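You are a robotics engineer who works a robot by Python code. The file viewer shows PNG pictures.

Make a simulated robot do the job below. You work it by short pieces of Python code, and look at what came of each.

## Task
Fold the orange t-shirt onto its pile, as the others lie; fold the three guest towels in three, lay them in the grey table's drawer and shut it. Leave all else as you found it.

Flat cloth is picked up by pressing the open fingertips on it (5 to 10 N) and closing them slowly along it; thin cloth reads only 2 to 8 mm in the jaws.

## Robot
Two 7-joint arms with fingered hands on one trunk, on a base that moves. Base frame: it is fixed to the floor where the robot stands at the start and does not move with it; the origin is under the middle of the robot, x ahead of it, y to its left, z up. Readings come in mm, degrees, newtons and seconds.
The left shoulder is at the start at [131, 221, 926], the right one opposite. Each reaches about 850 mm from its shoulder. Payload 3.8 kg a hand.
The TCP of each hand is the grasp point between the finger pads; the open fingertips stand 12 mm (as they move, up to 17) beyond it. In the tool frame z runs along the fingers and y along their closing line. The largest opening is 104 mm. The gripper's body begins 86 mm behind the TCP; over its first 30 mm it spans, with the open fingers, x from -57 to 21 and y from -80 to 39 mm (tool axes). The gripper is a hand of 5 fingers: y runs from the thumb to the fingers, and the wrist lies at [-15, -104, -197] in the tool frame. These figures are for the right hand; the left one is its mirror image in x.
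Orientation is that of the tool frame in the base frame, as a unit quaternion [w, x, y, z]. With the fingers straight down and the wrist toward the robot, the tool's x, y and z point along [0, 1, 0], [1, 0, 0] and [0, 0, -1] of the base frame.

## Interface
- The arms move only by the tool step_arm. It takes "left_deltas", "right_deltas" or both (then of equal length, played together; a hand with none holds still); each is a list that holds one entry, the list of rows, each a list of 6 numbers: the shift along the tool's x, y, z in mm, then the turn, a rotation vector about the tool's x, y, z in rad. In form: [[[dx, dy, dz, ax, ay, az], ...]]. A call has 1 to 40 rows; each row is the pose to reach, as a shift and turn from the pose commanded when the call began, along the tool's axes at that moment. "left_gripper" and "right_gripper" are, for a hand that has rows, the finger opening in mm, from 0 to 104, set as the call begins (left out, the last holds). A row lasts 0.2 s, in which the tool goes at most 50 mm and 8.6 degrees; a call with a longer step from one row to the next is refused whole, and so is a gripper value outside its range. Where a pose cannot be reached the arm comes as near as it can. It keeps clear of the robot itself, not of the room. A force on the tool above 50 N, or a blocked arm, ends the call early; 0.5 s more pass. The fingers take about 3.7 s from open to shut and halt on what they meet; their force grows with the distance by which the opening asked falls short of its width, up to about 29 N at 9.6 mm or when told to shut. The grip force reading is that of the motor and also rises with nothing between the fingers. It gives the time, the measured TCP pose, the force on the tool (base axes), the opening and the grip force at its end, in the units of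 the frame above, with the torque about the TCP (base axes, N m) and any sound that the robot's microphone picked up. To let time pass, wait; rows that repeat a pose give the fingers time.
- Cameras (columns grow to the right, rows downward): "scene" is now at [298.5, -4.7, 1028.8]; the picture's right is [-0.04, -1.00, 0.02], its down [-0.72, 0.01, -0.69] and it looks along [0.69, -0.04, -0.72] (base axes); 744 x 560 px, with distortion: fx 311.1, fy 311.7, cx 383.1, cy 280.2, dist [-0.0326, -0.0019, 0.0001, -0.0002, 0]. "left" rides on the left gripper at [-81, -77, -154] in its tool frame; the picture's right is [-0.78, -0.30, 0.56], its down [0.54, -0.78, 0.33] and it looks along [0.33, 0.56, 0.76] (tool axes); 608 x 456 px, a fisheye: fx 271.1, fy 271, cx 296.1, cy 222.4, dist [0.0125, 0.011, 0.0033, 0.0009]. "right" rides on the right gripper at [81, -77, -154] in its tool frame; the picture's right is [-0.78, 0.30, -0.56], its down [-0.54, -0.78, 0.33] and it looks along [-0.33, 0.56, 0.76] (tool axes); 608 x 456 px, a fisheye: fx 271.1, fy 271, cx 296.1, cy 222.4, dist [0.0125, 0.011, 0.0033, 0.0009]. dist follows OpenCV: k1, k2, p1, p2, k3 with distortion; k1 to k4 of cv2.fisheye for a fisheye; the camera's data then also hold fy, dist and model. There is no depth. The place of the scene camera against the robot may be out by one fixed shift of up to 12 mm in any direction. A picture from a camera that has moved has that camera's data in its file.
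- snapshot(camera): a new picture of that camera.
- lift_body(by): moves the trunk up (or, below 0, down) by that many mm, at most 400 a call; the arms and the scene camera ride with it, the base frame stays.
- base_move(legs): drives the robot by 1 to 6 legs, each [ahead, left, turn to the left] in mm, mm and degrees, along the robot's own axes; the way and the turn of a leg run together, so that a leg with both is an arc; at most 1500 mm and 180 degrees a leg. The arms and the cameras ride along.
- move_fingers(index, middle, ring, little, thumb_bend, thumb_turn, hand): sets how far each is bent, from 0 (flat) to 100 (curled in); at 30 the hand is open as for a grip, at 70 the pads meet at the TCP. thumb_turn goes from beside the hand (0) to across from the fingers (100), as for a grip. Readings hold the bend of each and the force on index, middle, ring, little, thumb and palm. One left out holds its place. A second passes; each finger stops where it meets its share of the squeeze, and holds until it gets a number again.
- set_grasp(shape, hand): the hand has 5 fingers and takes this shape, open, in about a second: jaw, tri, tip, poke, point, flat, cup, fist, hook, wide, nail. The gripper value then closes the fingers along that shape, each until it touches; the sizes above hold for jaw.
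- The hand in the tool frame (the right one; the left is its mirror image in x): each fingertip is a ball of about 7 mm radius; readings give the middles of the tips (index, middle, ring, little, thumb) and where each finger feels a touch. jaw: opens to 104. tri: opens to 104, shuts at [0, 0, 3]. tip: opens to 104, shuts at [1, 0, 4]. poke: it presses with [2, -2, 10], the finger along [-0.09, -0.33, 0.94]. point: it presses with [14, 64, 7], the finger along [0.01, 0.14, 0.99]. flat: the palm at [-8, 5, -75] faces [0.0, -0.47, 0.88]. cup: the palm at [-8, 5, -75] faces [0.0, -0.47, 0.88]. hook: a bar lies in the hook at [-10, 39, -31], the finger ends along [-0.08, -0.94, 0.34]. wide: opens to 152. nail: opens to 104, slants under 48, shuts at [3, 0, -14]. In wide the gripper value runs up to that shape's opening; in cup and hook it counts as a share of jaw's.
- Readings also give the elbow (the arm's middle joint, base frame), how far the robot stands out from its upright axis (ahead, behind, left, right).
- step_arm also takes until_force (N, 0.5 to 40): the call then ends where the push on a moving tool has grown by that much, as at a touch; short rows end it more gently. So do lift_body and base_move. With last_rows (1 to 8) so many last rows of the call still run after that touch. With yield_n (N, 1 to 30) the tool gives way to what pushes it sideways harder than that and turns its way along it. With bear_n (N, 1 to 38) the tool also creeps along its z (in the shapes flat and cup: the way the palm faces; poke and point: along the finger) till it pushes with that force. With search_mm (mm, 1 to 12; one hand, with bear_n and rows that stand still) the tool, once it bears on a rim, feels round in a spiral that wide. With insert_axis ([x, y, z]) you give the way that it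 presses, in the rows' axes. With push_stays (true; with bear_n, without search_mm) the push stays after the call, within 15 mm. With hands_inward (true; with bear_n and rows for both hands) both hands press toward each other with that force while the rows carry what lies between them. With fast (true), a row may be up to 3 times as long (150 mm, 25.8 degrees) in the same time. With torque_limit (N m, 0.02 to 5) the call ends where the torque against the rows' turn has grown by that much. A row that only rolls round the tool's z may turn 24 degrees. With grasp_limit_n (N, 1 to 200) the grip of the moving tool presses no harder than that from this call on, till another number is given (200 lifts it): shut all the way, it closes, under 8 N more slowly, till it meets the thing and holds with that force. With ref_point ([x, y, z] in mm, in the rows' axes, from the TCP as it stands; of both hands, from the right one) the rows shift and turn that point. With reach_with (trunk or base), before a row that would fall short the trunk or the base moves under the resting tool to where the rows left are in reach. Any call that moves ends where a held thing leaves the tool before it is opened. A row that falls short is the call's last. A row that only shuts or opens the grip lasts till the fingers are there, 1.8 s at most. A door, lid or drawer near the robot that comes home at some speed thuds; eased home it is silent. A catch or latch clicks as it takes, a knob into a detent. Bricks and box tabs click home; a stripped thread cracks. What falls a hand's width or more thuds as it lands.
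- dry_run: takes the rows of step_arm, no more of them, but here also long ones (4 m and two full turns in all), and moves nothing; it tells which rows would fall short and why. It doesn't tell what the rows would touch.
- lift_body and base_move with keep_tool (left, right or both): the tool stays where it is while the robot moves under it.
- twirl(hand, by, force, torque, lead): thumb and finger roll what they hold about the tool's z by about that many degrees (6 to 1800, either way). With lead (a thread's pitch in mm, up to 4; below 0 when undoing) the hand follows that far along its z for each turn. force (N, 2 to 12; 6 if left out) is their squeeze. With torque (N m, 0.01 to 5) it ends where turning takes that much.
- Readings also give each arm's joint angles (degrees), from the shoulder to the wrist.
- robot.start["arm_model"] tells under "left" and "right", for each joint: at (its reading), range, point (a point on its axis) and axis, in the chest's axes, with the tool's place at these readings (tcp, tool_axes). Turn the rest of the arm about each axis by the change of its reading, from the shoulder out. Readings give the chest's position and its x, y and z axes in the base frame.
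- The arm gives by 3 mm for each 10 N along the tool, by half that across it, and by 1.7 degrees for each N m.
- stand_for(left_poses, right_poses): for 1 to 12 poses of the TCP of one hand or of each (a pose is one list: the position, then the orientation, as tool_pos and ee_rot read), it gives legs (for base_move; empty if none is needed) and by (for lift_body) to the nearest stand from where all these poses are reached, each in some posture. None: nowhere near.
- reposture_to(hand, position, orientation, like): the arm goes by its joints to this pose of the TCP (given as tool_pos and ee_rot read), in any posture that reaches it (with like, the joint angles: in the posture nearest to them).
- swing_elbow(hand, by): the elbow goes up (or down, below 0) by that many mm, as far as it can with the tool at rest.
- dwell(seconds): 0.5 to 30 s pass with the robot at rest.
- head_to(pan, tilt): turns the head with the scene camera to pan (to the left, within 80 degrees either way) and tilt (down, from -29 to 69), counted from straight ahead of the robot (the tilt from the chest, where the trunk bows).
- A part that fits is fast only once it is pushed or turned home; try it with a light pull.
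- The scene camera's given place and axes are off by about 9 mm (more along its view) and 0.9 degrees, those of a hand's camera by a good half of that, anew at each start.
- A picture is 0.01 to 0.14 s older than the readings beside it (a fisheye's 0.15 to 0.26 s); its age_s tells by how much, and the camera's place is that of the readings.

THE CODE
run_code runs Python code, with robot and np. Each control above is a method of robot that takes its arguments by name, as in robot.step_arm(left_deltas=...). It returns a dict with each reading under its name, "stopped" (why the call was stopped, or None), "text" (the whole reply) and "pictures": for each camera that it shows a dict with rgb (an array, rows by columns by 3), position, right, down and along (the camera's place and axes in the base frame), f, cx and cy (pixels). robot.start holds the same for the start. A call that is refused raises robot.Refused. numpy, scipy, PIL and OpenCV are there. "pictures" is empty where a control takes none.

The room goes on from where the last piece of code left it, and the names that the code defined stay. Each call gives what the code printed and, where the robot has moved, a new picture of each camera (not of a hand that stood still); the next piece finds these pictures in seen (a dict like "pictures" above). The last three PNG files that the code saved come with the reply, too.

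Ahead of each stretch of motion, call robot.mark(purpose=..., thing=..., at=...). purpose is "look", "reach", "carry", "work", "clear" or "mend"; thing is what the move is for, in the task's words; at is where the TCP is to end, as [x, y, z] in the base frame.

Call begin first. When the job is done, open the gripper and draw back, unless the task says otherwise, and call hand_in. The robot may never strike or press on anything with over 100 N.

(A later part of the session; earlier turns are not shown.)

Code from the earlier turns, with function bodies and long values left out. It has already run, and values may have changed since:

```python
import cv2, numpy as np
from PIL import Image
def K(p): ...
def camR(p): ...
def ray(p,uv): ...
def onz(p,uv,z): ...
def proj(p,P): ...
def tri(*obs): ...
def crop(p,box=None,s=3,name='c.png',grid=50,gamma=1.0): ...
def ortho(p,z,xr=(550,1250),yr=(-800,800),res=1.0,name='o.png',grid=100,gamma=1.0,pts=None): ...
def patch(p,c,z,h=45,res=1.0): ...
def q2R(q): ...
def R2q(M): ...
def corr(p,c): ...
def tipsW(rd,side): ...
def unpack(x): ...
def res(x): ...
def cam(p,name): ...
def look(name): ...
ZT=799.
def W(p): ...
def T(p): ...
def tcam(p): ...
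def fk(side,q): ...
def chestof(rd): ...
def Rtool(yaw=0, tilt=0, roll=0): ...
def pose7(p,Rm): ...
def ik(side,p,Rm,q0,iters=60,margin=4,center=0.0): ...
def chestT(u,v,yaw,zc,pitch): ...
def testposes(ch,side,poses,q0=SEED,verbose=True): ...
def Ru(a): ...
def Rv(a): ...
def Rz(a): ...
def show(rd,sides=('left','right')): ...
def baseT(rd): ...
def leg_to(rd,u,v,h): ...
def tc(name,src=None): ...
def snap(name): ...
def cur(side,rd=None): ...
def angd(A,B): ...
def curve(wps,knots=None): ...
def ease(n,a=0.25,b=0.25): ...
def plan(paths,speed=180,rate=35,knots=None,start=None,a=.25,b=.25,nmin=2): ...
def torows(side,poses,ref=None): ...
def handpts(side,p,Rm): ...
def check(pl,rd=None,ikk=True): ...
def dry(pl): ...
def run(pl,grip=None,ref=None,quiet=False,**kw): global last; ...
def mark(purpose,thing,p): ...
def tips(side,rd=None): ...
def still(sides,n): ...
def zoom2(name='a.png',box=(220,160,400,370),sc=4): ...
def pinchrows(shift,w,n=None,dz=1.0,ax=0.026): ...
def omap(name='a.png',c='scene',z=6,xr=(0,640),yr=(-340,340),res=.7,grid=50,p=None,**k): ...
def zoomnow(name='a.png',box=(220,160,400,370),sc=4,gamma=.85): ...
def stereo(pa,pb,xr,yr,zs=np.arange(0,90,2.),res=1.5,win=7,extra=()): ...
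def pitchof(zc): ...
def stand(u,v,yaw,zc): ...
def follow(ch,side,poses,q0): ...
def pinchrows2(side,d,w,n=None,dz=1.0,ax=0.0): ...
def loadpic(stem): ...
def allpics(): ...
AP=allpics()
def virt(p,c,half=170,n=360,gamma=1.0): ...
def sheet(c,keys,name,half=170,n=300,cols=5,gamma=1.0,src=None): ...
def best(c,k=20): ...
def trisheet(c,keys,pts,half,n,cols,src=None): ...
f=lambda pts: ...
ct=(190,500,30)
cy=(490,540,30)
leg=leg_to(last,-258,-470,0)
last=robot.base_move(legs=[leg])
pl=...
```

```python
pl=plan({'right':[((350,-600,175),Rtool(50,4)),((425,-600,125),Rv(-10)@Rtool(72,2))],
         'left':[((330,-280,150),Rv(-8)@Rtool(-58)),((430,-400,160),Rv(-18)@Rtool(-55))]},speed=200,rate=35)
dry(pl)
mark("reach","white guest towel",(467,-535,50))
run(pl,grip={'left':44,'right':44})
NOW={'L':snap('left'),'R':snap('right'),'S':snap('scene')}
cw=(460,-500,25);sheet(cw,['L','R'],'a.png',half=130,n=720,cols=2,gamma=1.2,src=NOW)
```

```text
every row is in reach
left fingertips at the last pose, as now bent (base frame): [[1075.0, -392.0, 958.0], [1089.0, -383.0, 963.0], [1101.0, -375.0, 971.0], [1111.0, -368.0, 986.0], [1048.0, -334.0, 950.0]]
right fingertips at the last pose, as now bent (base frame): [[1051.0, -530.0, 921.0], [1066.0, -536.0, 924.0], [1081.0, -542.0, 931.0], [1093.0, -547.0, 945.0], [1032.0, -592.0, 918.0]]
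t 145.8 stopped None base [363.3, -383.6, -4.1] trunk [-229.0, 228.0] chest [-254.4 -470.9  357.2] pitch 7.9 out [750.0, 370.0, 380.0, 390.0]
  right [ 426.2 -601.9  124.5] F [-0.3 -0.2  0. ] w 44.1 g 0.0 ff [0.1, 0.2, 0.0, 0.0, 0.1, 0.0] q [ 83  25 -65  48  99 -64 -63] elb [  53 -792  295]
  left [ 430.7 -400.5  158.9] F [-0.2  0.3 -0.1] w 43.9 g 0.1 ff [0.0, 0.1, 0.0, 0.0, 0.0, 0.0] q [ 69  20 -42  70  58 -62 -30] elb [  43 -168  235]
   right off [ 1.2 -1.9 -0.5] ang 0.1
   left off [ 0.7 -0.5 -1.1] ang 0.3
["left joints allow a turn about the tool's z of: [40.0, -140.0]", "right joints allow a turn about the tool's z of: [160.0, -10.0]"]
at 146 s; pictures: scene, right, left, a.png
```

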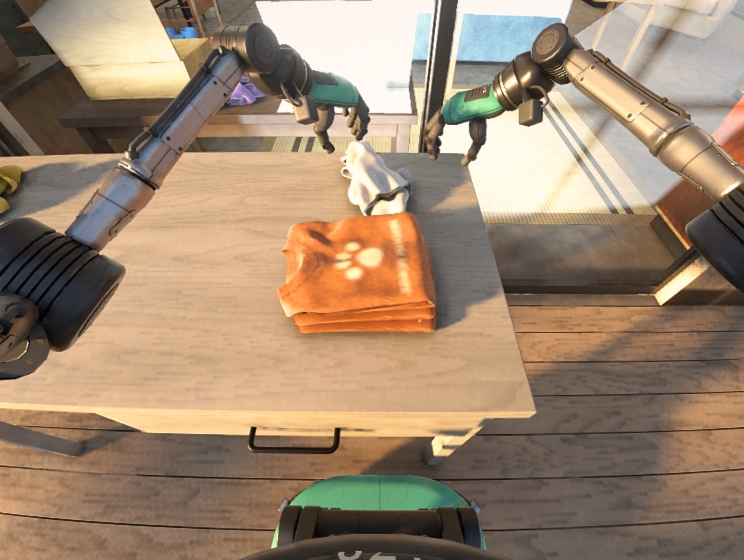

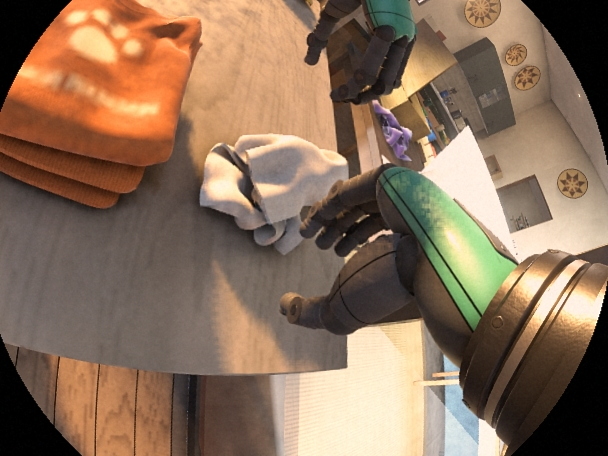

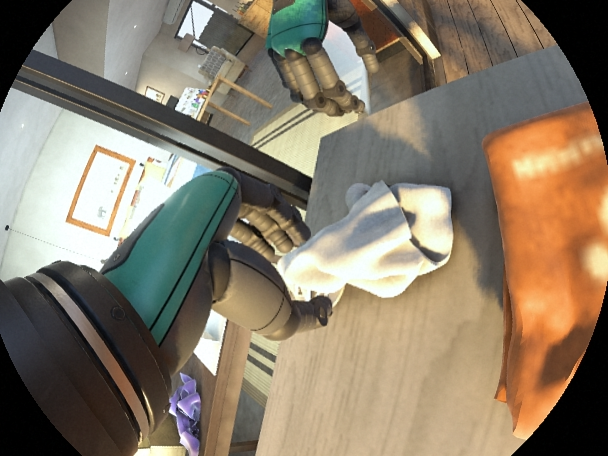

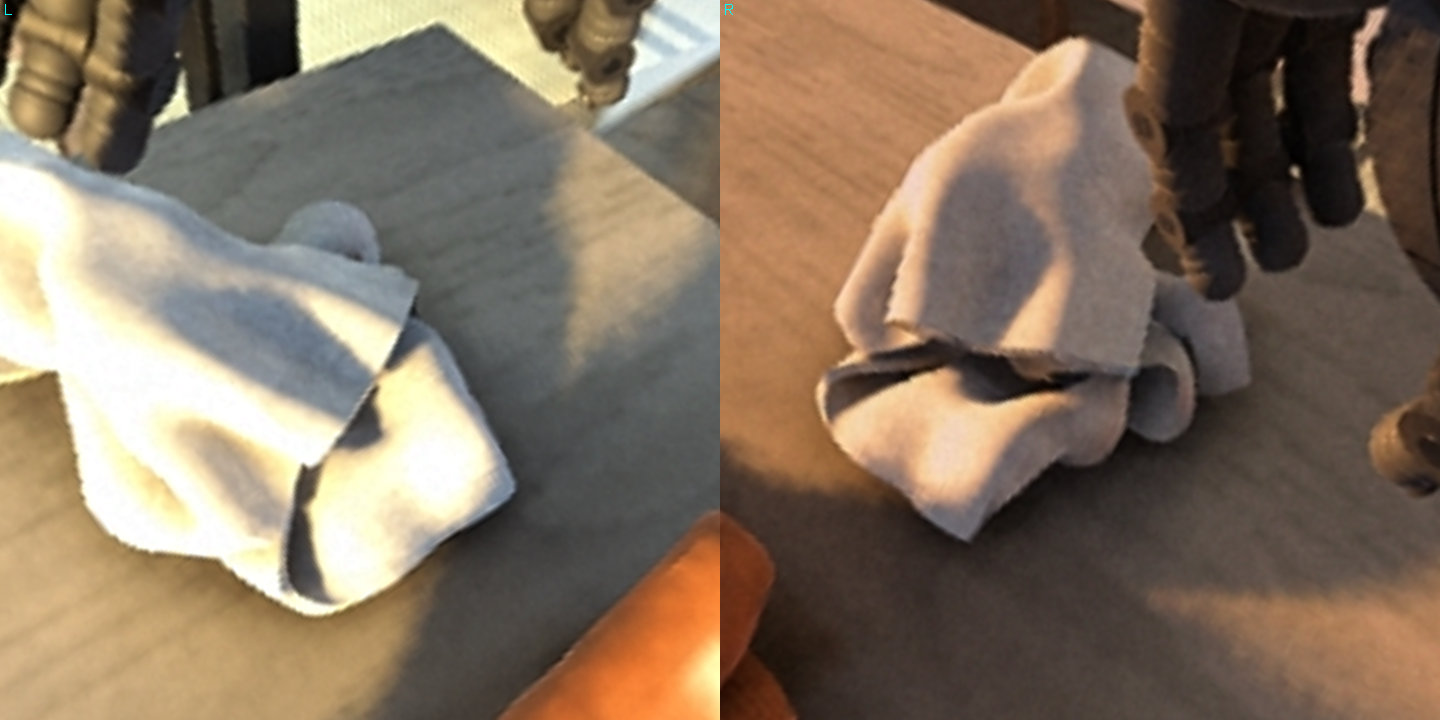

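```python
f=lambda pts:trisheet(cw,['L','R'],pts,130,720,2,src=NOW)
print('A',f([(417,284),(1135,375)]))
print('B',f([(515,488),(968,542)]))
print('kink',f([(312,464),(890,320)]))
print('A edge mid',f([(378,375),(1010,355)]))
print('A long edge',f([(275,245),(1145,250)]))
print('bend',f([(300,605),(818,400)]))
```

```text
A (array([ 461.2, -528. ,   41.5]), [4.3, 4.3])
B (array([ 390.7, -520. ,    8. ]), [3.0, 3.0])
kink (array([ 415.3, -454.6,   47.1]), [2.5, 2.5])
A edge mid (array([ 435.9, -492.8,   42.1]), [2.5, 2.5])
A long edge (array([ 503.4, -492.9,   48.9]), [1.8, 1.8])
bend (array([ 392. , -435.4,   11.9]), [4.2, 4.2])
at 146 s; pictures: none, as the robot has not moved
```

```python
_,back=virt(NOW['R'],cw,130,720);Bp=onz(NOW['R'],back(968-720,542),4)[0];print(Bp)
RB=Rv(-6)@Rtool(60,11)
th=np.array([Bp[0]-4,Bp[1]-8,9.]);pB=th-RB@np.array([0,-24.5,3.8]);print(pB)
pl=plan({'right':[(pB+[6,-22,60],RB),(pB+[0,0,5],RB)],'left':[((425,-345,165),cur('left')[1]),((415,-300,170),cur('left')[1])]},speed=130,rate=30,knots=[0,1.2,2],b=.4)
check(pl);dry(pl)
mark("reach","white guest towel, near corner",pB)
run(pl,grip={'right':34})
last=robot.step_arm(**still(('right',),4),bear_n=6);show(last,('right',));print(tips('right'),last['right_moment'])
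zoomnow(box=(200,130,430,370),sc=3.2,gamma=1.1)
```

```text
[ 389.  -518.5    4. ]
[ 395.7 -506.3   18.6]
right rows 9 body zmin 55 ikerr 0 elbow zmin 231 qend [ 70  24 -69  61  92 -40 -44]
left rows 9 body zmin 195 ikerr 0 elbow zmin 233 qend [ 65  32 -36  76  67 -66 -38]
every row is in reach
left fingertips at the last pose, as now bent (base frame): [[1064.0, -288.0, 969.0], [1078.0, -279.0, 973.0], [1091.0, -272.0, 981.0], [1100.0, -264.0, 997.0], [1041.0, -236.0, 961.0]]
right fingertips at the last pose, as now bent (base frame): [[1031.0, -437.0, 825.0], [1045.0, -447.0, 826.0], [1058.0, -455.0, 832.0], [1070.0, -464.0, 846.0], [1005.0, -489.0, 812.0]]
t 148.2 stopped None base [363.3, -383.6, -4.1] trunk [-229.0, 228.0] chest [-254.3 -470.9  357. ] pitch 7.9 out [740.0, 370.0, 440.0, 390.0]
  right [ 396.  -506.    23.4] F [-0.3 -0.2  0.4] w 31.9 g 0.2 ff [0.0, 0.0, 0.0, 0.1, 0.0, 0.0] q [ 71  25 -71  61  94 -39 -44] elb [  34 -791  235]
  left [ 415.7 -300.   170. ] F [-0.4  0.1  0.1] w 43.9 g 0.0 ff [0.0, 0.0, 0.0, 0.0, 0.0, 0.0] q [ 65  33 -36  76  67 -66 -38] elb [  15 -107  234]
   right off [ 0.3  0.3 -0.2] ang 0.4
   left off [0.7 0.  0. ] ang 0.1
["left joints allow a turn about the tool's z of: [50.0, -170.0]", "right joints allow a turn about the tool's z of: [10.0, -30.0]"]
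t 149.5 stopped None base [363.3, -383.6, -4.1] trunk [-229.0, 228.0] chest [-255.2 -470.8  357.1] pitch 7.8 out [730.0, 370.0, 440.0, 390.0]
  right [ 397.9 -505.1   17.2] F [-1.4 -1.2  3.9] w 35.0 g 0.1 ff [0.0, 0.1, 0.0, 0.1, 3.4, 0.0] q [ 70  24 -70  59  94 -39 -45] elb [  35 -785  233]
[[ 404.6 -481.2   17.9]
 [ 419.3 -489.9   21. ]
 [ 433.  -497.9   25.5]
 [ 443.8 -504.4   39. ]
 [ 387.3 -526.     8.7]] [-0.09, 0.02, -0.01]
at 150 s; pictures: scene, right, left, a.png
```

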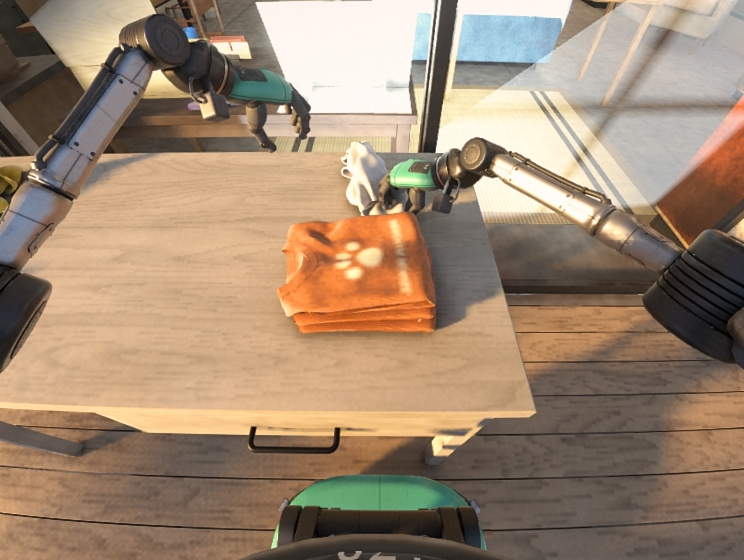

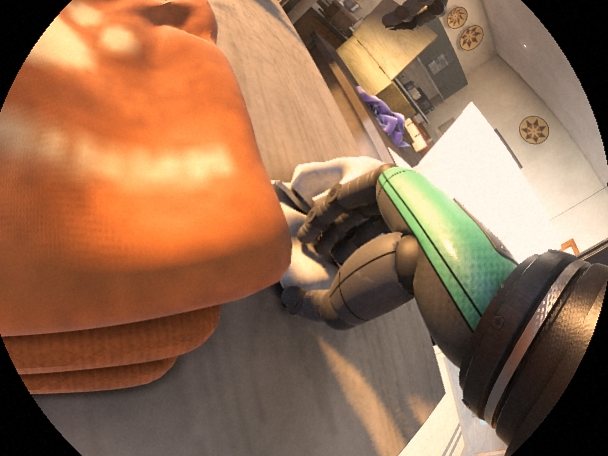

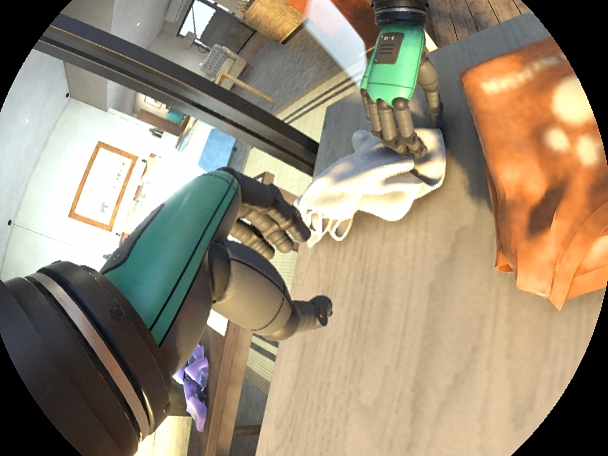

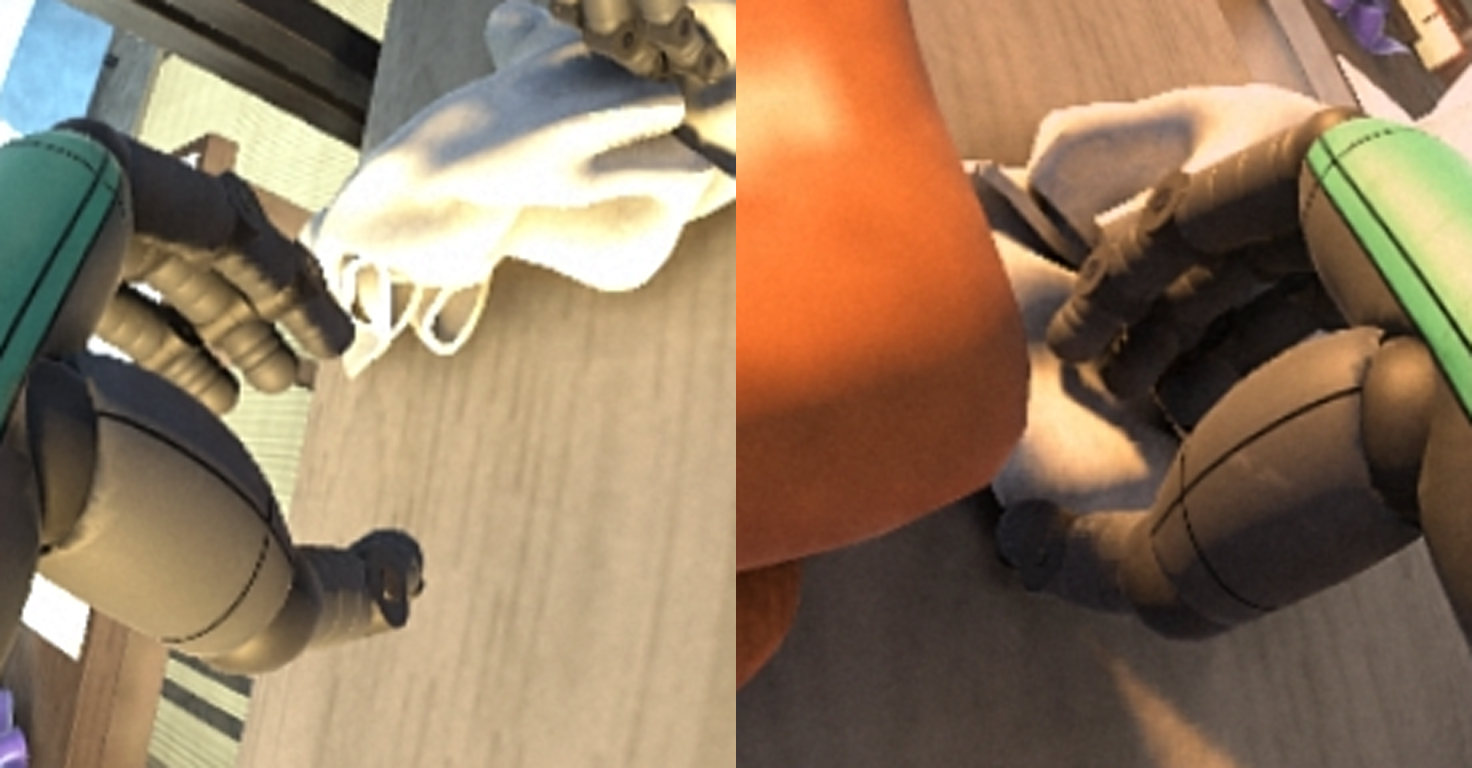

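```python
mark("work","white guest towel, shake out by a corner",(430,-480,200))
p,Rm=cur('right');y=Rm[:,1].copy();y[2]=0
last=robot.step_arm(right_deltas=[pinchrows2('right',y*12,35,9,dz=3.5,ax=.12)],right_gripper=0,bear_n=7);show(last,('right',))
p,Rm=cur('right')
pl=plan({'right':[(p+[6,0,60],Rm),(p+[25,10,160],Rm)]},speed=120,rate=30)
run(pl)
NOW={'L':snap('left'),'R':snap('right'),'S':snap('scene')}
cw=(450,-480,90);sheet(cw,['L','R','S'],'a.png',half=170,n=500,cols=3,gamma=1.2,src=NOW)
```

```text
t 151.8 stopped None base [363.3, -383.6, -4.1] trunk [-229.0, 228.0] chest [-255.3 -470.8  357.1] pitch 7.8 out [730.0, 370.0, 440.0, 360.0]
  right [ 404.4 -493.5   14.5] F [-0.4 -0.7  7. ] w 0.0 g 28.8 ff [0.1, 0.0, 0.0, 0.0, 0.0, 0.0] q [ 75  18 -74  52  90 -43 -40] elb [  50 -755  247]
t 154.6 stopped None base [363.3, -383.6, -4.1] trunk [-229.0, 228.0] chest [-254.7 -470.9  358.2] pitch 7.8 out [750.0, 370.0, 440.0, 360.0]
  right [ 429.3 -482.7  169.8] F [-0.3  0.1 -0.4] w 0.0 g 29.1 ff [0.0, 0.0, 0.0, 0.0, 0.0, 0.1] q [ 89  14 -70  49  91 -57 -35] elb [  71 -740  320]
   right off [-0.1  0.8 -4.7] ang 0.4
["right joints allow a turn about the tool's z of: [120.0, -20.0]"]
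at 155 s; pictures: scene, right, a.png
```

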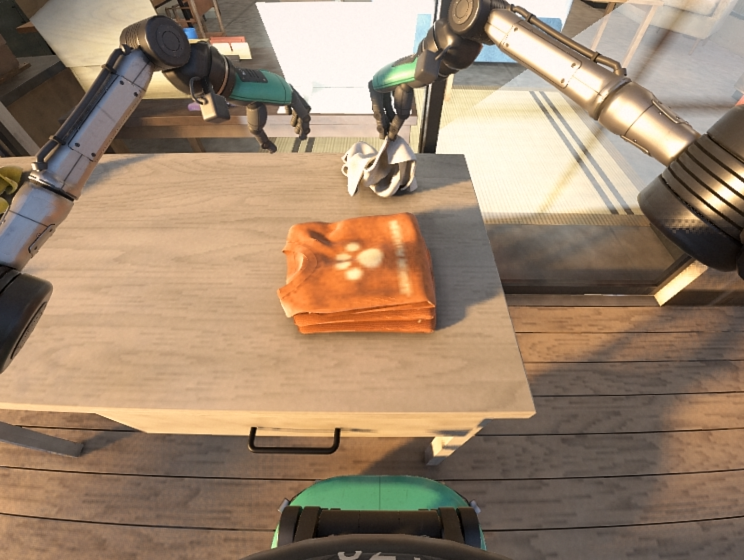

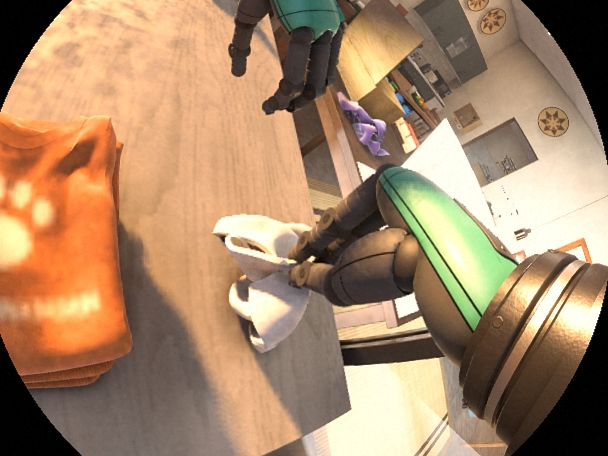

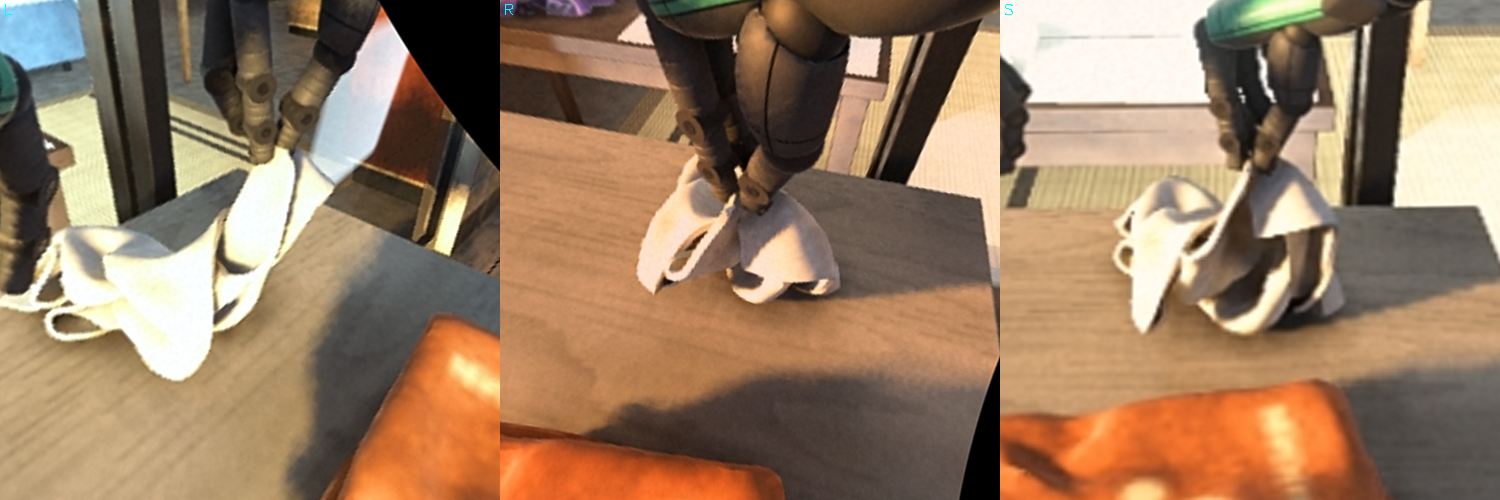

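```python
cw=(440,-490,120);sheet(cw,['L','S'],'a.png',half=120,n=720,cols=2,gamma=1.5,src=NOW)
crop(NOW['R'],(200,190,350,370),6,'b.png',gamma=1.1)
```

```text
at 155 s; pictures: a.png, b.png
```

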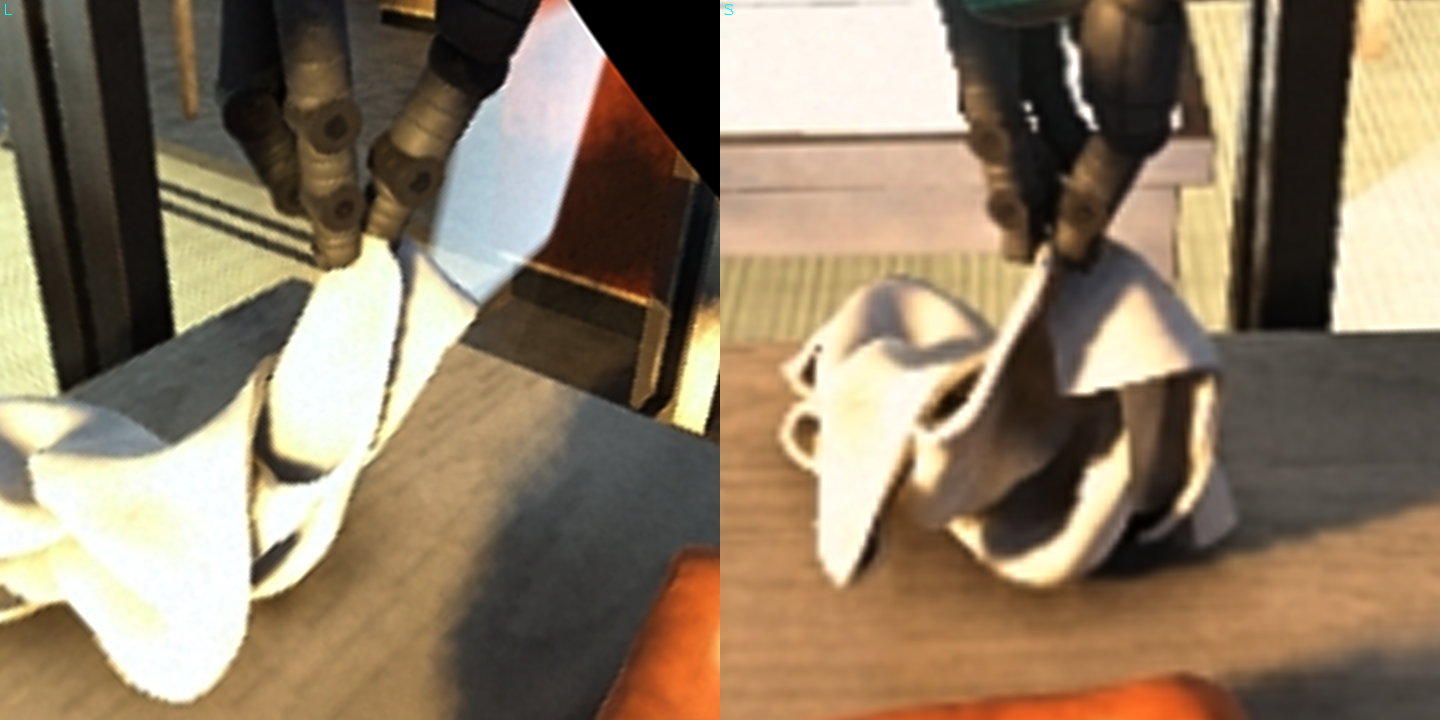

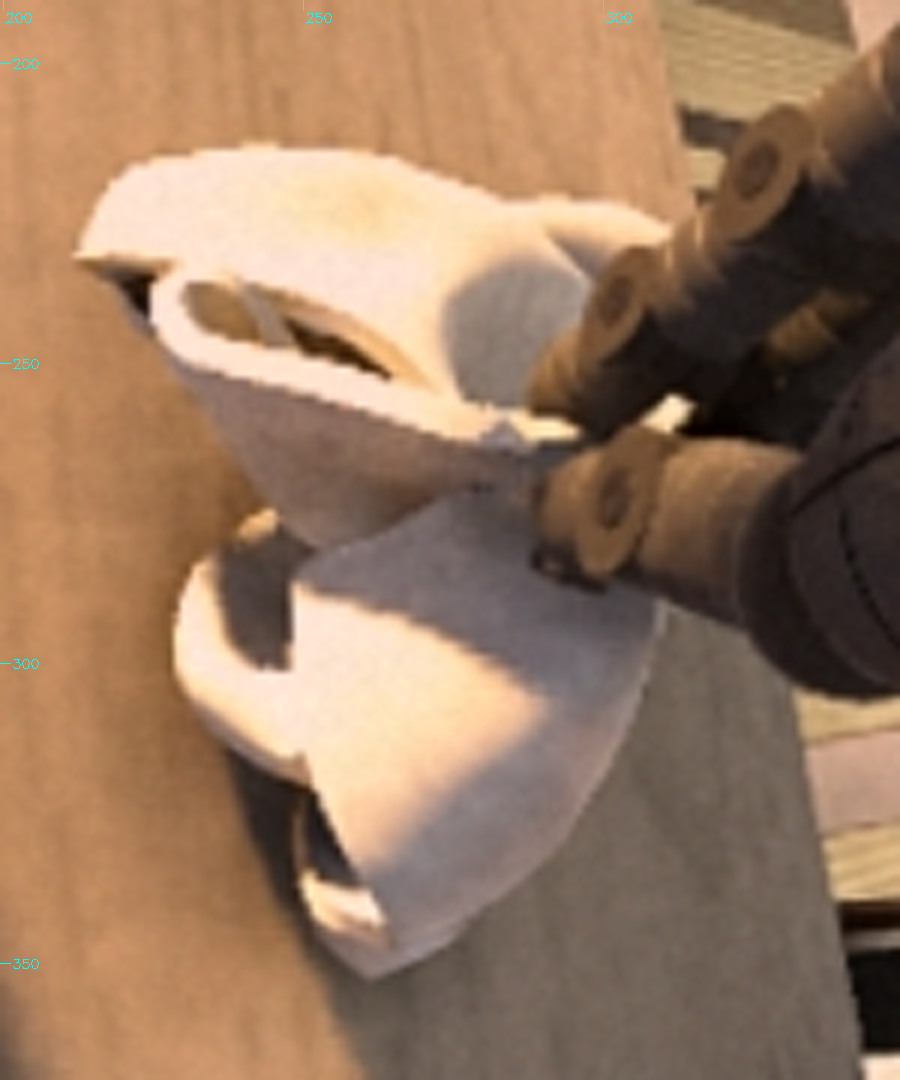

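```python
mark("carry","white guest towel",(429,-170,390))
last=robot.lift_body(by=220);show(last)
NOW={'L':snap('left'),'R':snap('right'),'S':snap('scene')}
cw=(450,-480,200);sheet(cw,['L','S'],'a.png',half=250,n=720,cols=2,gamma=1.3,src=NOW)
```

```text
t 157.0 stopped None base [363.3, -383.6, -4.1] trunk [-373.0, 84.0] chest [-286.8 -470.2  501.2] pitch 1.3 out [750.0, 370.0, 420.0, 360.0]
  left [ 416.4 -300.3  312.4] F [-0.   0.1  0.5] w 43.9 g 0.1 ff [0.0, 0.0, 0.0, 0.1, 0.1, 0.1] q [ 64  28 -38  64  69 -64 -44] elb [   1 -131  399]
  right [ 430.4 -482.9  312.3] F [-0.2 -0.1 -0.5] w 0.0 g 29.6 ff [0.1, 0.0, 0.0, 0.0, 0.0, 0.0] q [ 88  -1 -71  18 101 -59 -53] elb [  43 -663  493]
at 158 s; pictures: scene, right, left, a.png
```

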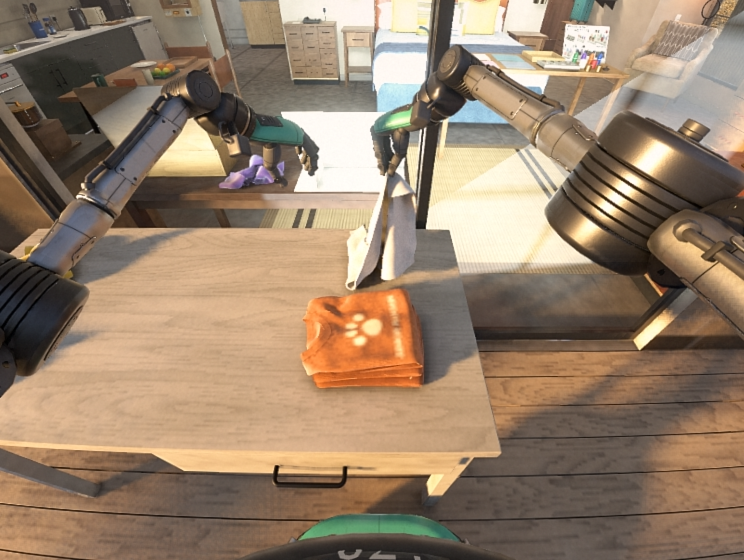

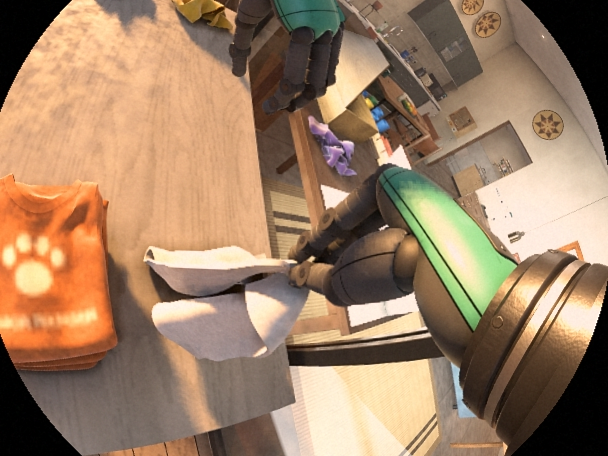

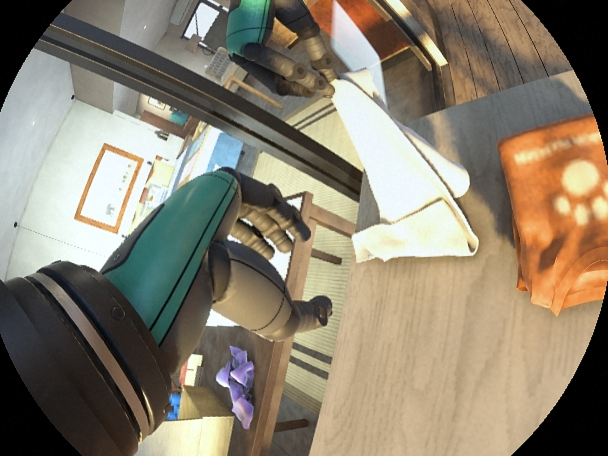

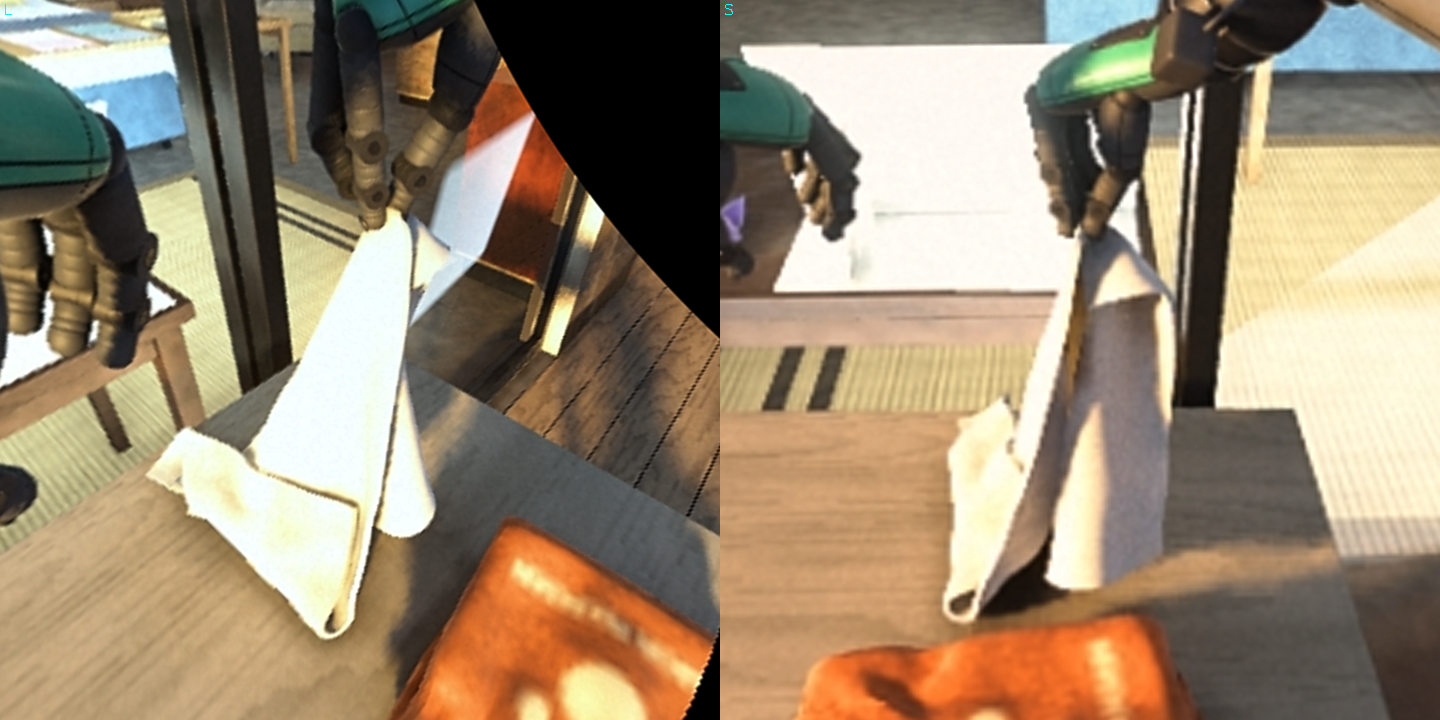

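```python
leg=leg_to(last,-280,-30,0);print(leg)
mark("carry","white guest towel",(415,-43,312))
last=robot.base_move(legs=[leg]);show(last);print(baseT(last))
pR,RR=cur('right');pL,RL=cur('left')
RH=Rv(-32)@Rtool(75,4)
pl=plan({'right':[((370,-60,470),Rv(-20)@Rtool(68,4)),((335,-70,560),RH)],
         'left':[((300,120,260),Rv(-35)@Rtool(-72)),((200,60,190),Rv(-55)@Rtool(-85))]},speed=170,rate=30)
check(pl);dry(pl)
```

```text
[-15.79587841679459, 439.88444258301905, 0.17999999999999927]
t 161.6 stopped None base [381.0, 62.3, -4.4] trunk [-371.0, 86.0] chest [-300.6  -27.   501.4] pitch 1.2 out [750.0, 370.0, 420.0, 360.0]
  left [403.5 139.4 313.4] F [-0.   0.2  0.2] w 43.9 g 0.1 ff [0.1, 0.0, 0.0, 0.0, 0.0, 0.1] q [ 64  28 -38  64  69 -64 -44] elb [-10 310 399]
  right [416.4 -43.4 313.5] F [-0.4 -0.1 -0.5] w 0.0 g 29.3 ff [0.0, 0.1, 0.0, 0.0, 0.0, 0.0] q [ 88  -1 -71  18 101 -59 -53] elb [  29 -222  493]
[-277.7  -23.8   -0.5]
right rows 11 body zmin 363 ikerr 0 elbow zmin 491 qend [101  30 -69  74  95 -61 -42]
left rows 11 body zmin 183 ikerr 0 elbow zmin 303 qend [ 13  49 -39 121  31 -30 -48]
every row is in reach
left fingertips at the last pose, as now bent (base frame): [[863.0, 83.0, 984.0], [873.0, 83.0, 998.0], [879.0, 83.0, 1013.0], [878.0, 84.0, 1033.0], [867.0, 141.0, 985.0]]
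right fingertips at the last pose, as now bent (base frame): [[988.0, -20.0, 1353.0], [1001.0, -29.0, 1362.0], [1011.0, -36.0, 1373.0], [1018.0, -39.0, 1392.0], [990.0, -34.0, 1355.0]]
at 162 s; pictures: scene, right, left
```

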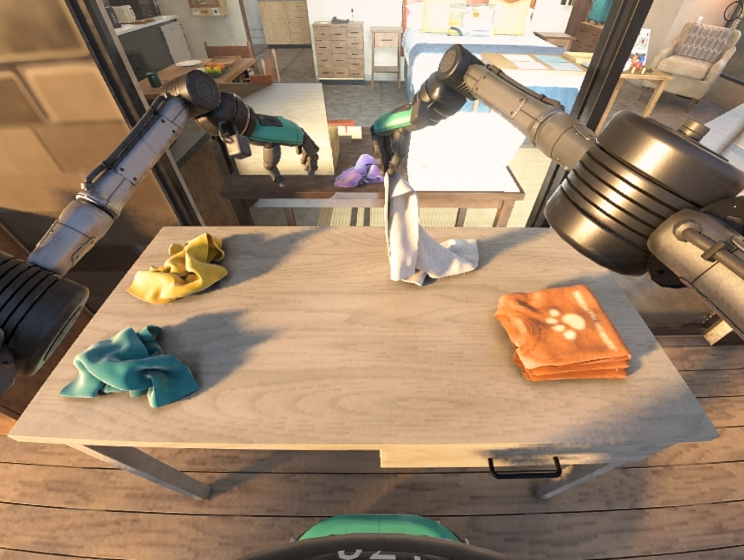

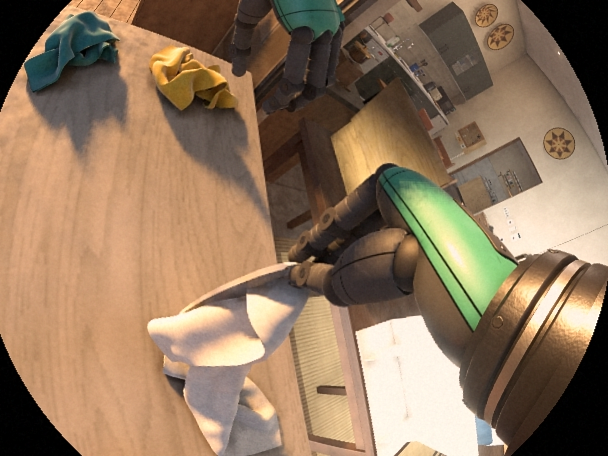

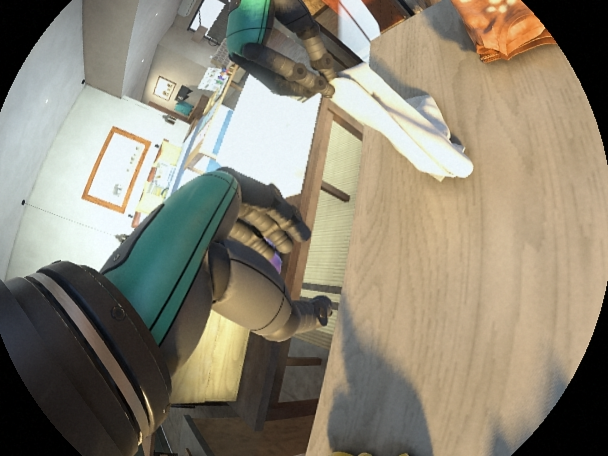

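```python
pl=plan({'right':[((385,-55,470),Rv(-20)@Rtool(68,4)),((350,-65,575),RH)],
         'left':[((310,130,270),Rv(-35)@Rtool(-72)),((225,90,220),Rv(-50)@Rtool(-80))]},speed=150,rate=30,b=.45)
dry(pl)
mark("work","white guest towel, hang it out",(350,-65,575))
run(pl)
NOW={'L':snap('left'),'R':snap('right'),'S':snap('scene')}
cw=(360,-60,300);sheet(cw,['L','S'],'a.png',half=330,n=750,cols=2,gamma=1.3,src=NOW)
```

```text
every row is in reach
left fingertips at the last pose, as now bent (base frame): [[891.0, 111.0, 1016.0], [902.0, 113.0, 1029.0], [910.0, 114.0, 1044.0], [911.0, 116.0, 1064.0], [892.0, 169.0, 1013.0]]
right fingertips at the last pose, as now bent (base frame): [[1003.0, -16.0, 1368.0], [1016.0, -25.0, 1377.0], [1026.0, -32.0, 1388.0], [1033.0, -35.0, 1407.0], [1005.0, -30.0, 1370.0]]
t 167.0 stopped None base [381.0, 62.2, -4.5] trunk [-371.0, 86.0] chest [-300.8  -28.2  501.9] pitch 1.2 out [670.0, 370.0, 520.0, 400.0]
  right [350.  -66.4 575.3] F [-0.5 -0.1 -0.9] w 0.0 g 28.7 ff [0.0, 0.0, 0.0, 0.0, 0.0, 0.1] q [103  25 -67  66  96 -63 -45] elb [   3 -353  567]
  left [225.5  88.9 220.8] F [-0.3  0.3  0.1] w 43.9 g 0.0 ff [0.1, 0.0, 0.0, 0.0, 0.0, 0.0] q [ 18  52 -35 119  45 -33 -49] elb [-175  410  323]
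   right off [-0.  -1.4  0.3] ang 0.3
   left off [ 0.5 -1.1  0.8] ang 0.1
["left joints allow a turn about the tool's z of: [230.0, -60.0]", "right joints allow a turn about the tool's z of: [170.0, -40.0]"]
at 168 s; pictures: scene, right, left, a.png
```

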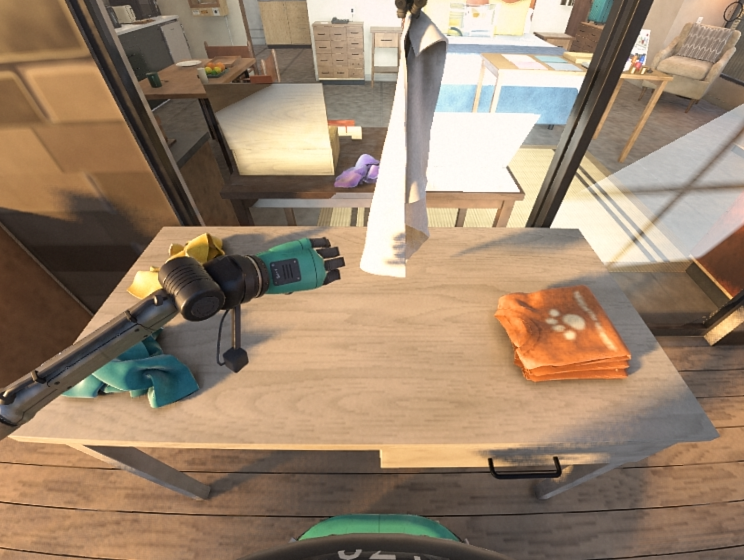

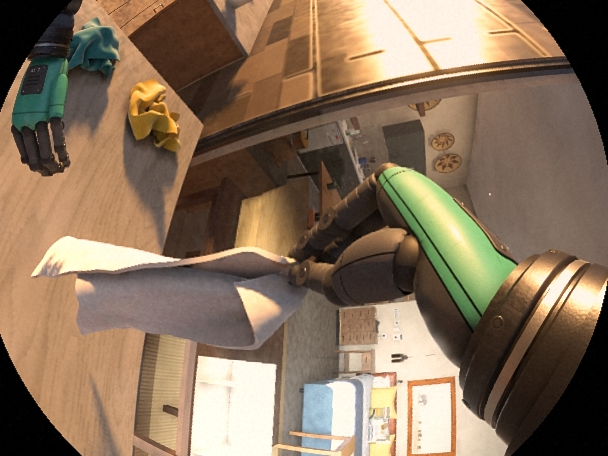

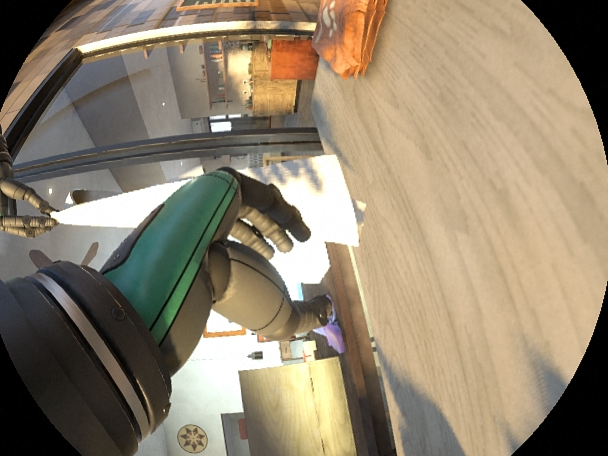

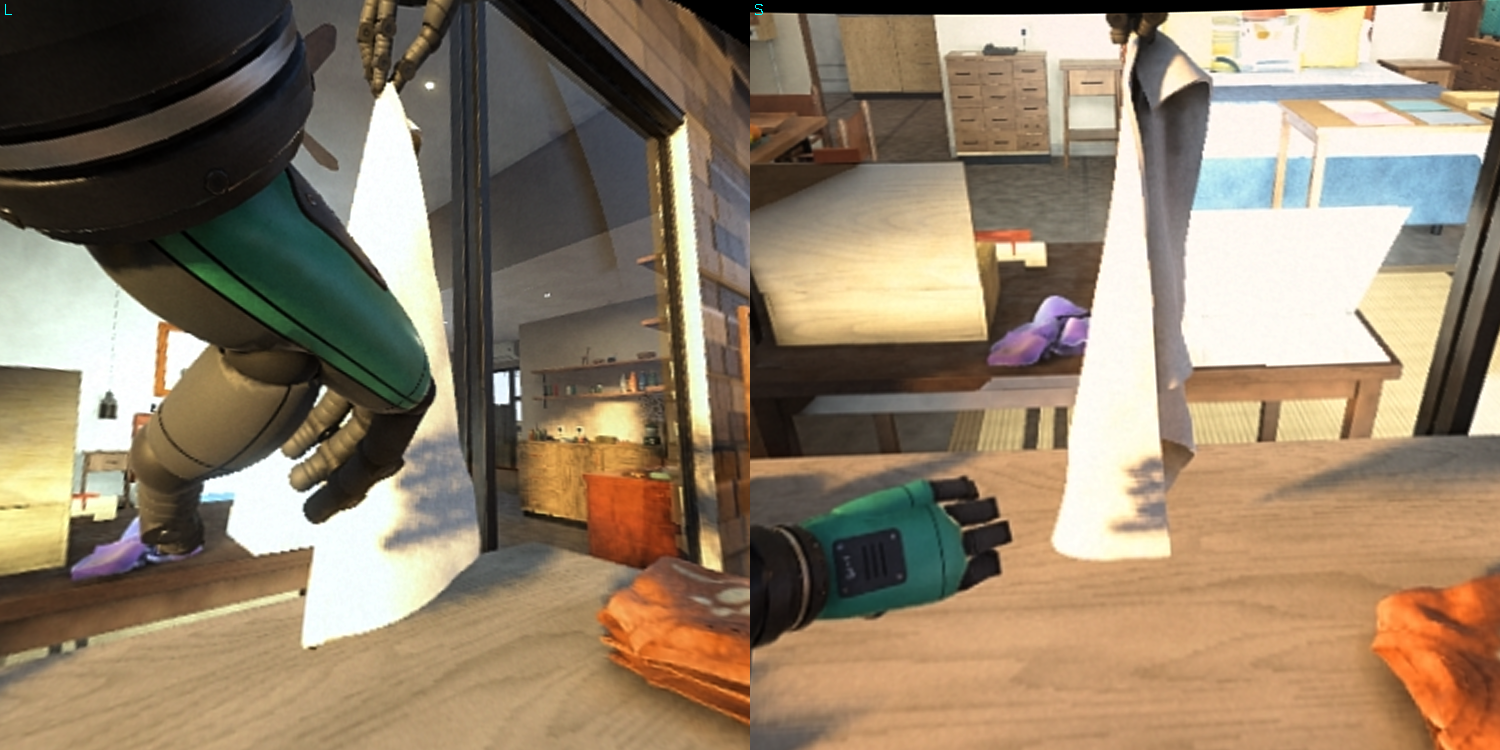

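```python
N2={'L':snap('left'),'R':snap('right'),'S':snap('scene')}
ims=[]
for src in (NOW,N2):
    ims.append(np.hstack([cv2.resize(np.ascontiguousarray(src[k]['rgb'][y0:y0+110,x0:x0+110]),None,fx=4.5,fy=4.5,interpolation=cv2.INTER_CUBIC) for k,x0,y0 in (('S',340,190),('L',280,145),('R',15,215))]))
Image.fromarray((255*(np.vstack(ims)/255.)**1.4).astype(np.uint8)).save('a.png')
```

```text
at 172 s; pictures: a.png
```

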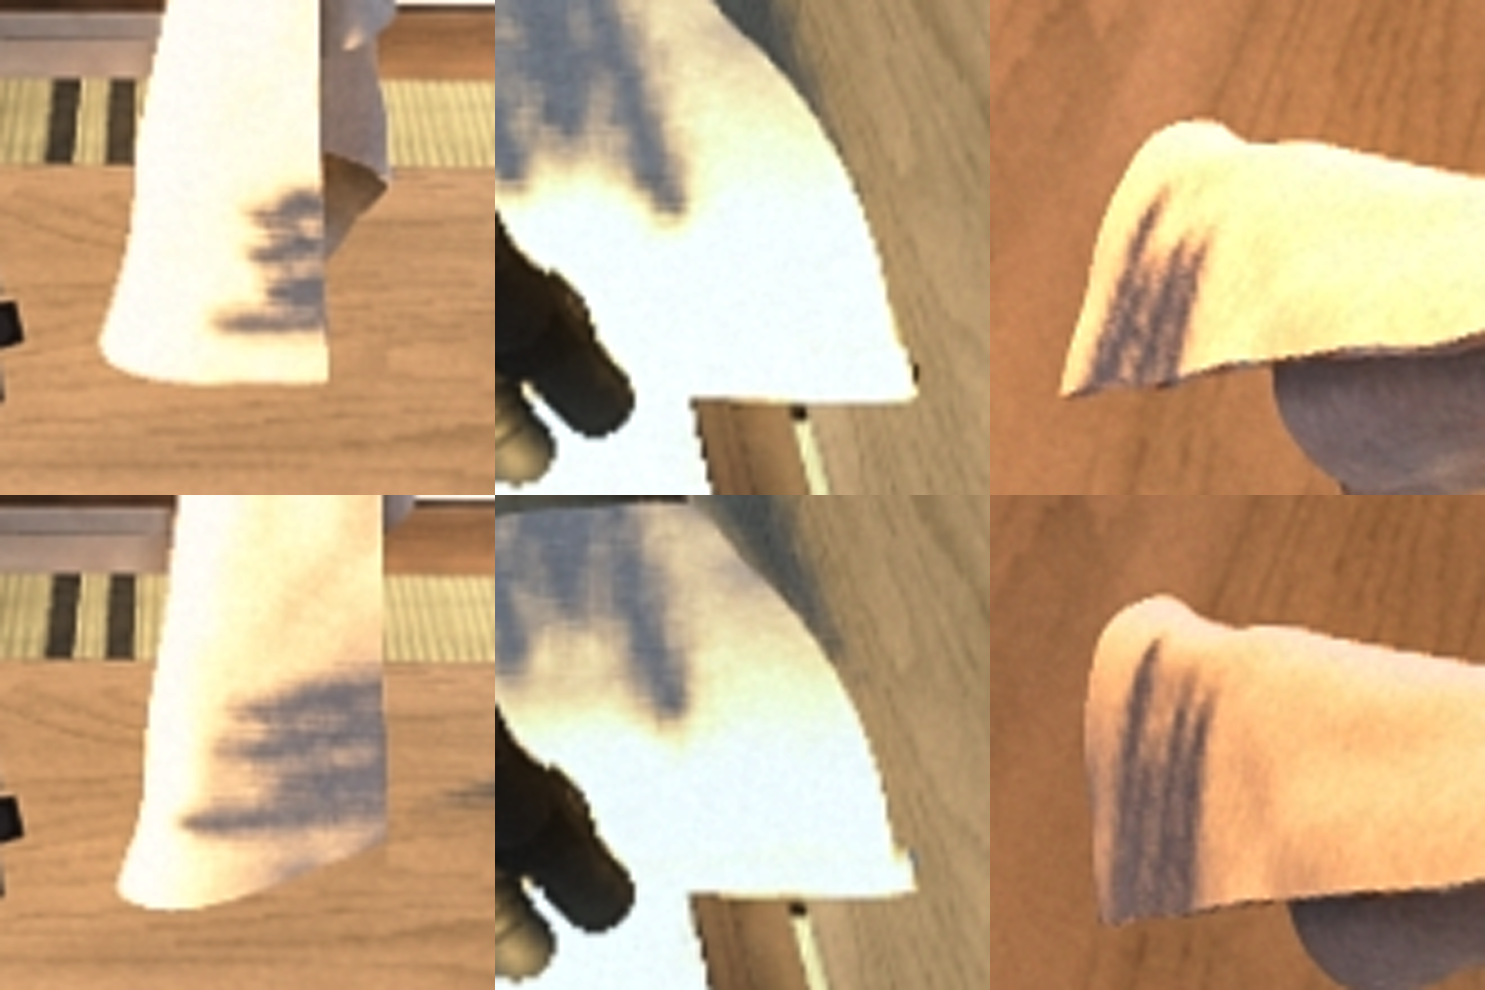

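```python
ims=[]
for i in range(4):
    last=robot.dwell(seconds=2.3)
    N2={'L':snap('left'),'R':snap('right'),'S':snap('scene')}
    ims.append(np.vstack([cv2.resize(np.ascontiguousarray(N2[k]['rgb'][y0:y0+120,x0:x0+120]),None,fx=3,fy=3,interpolation=cv2.INTER_CUBIC) for k,x0,y0 in (('S',335,180),('L',275,135),('R',10,215))]))
Image.fromarray((255*(np.hstack(ims)/255.)**1.4).astype(np.uint8)).save('a.png')
```

```text
at 185 s; pictures: scene, a.png
```

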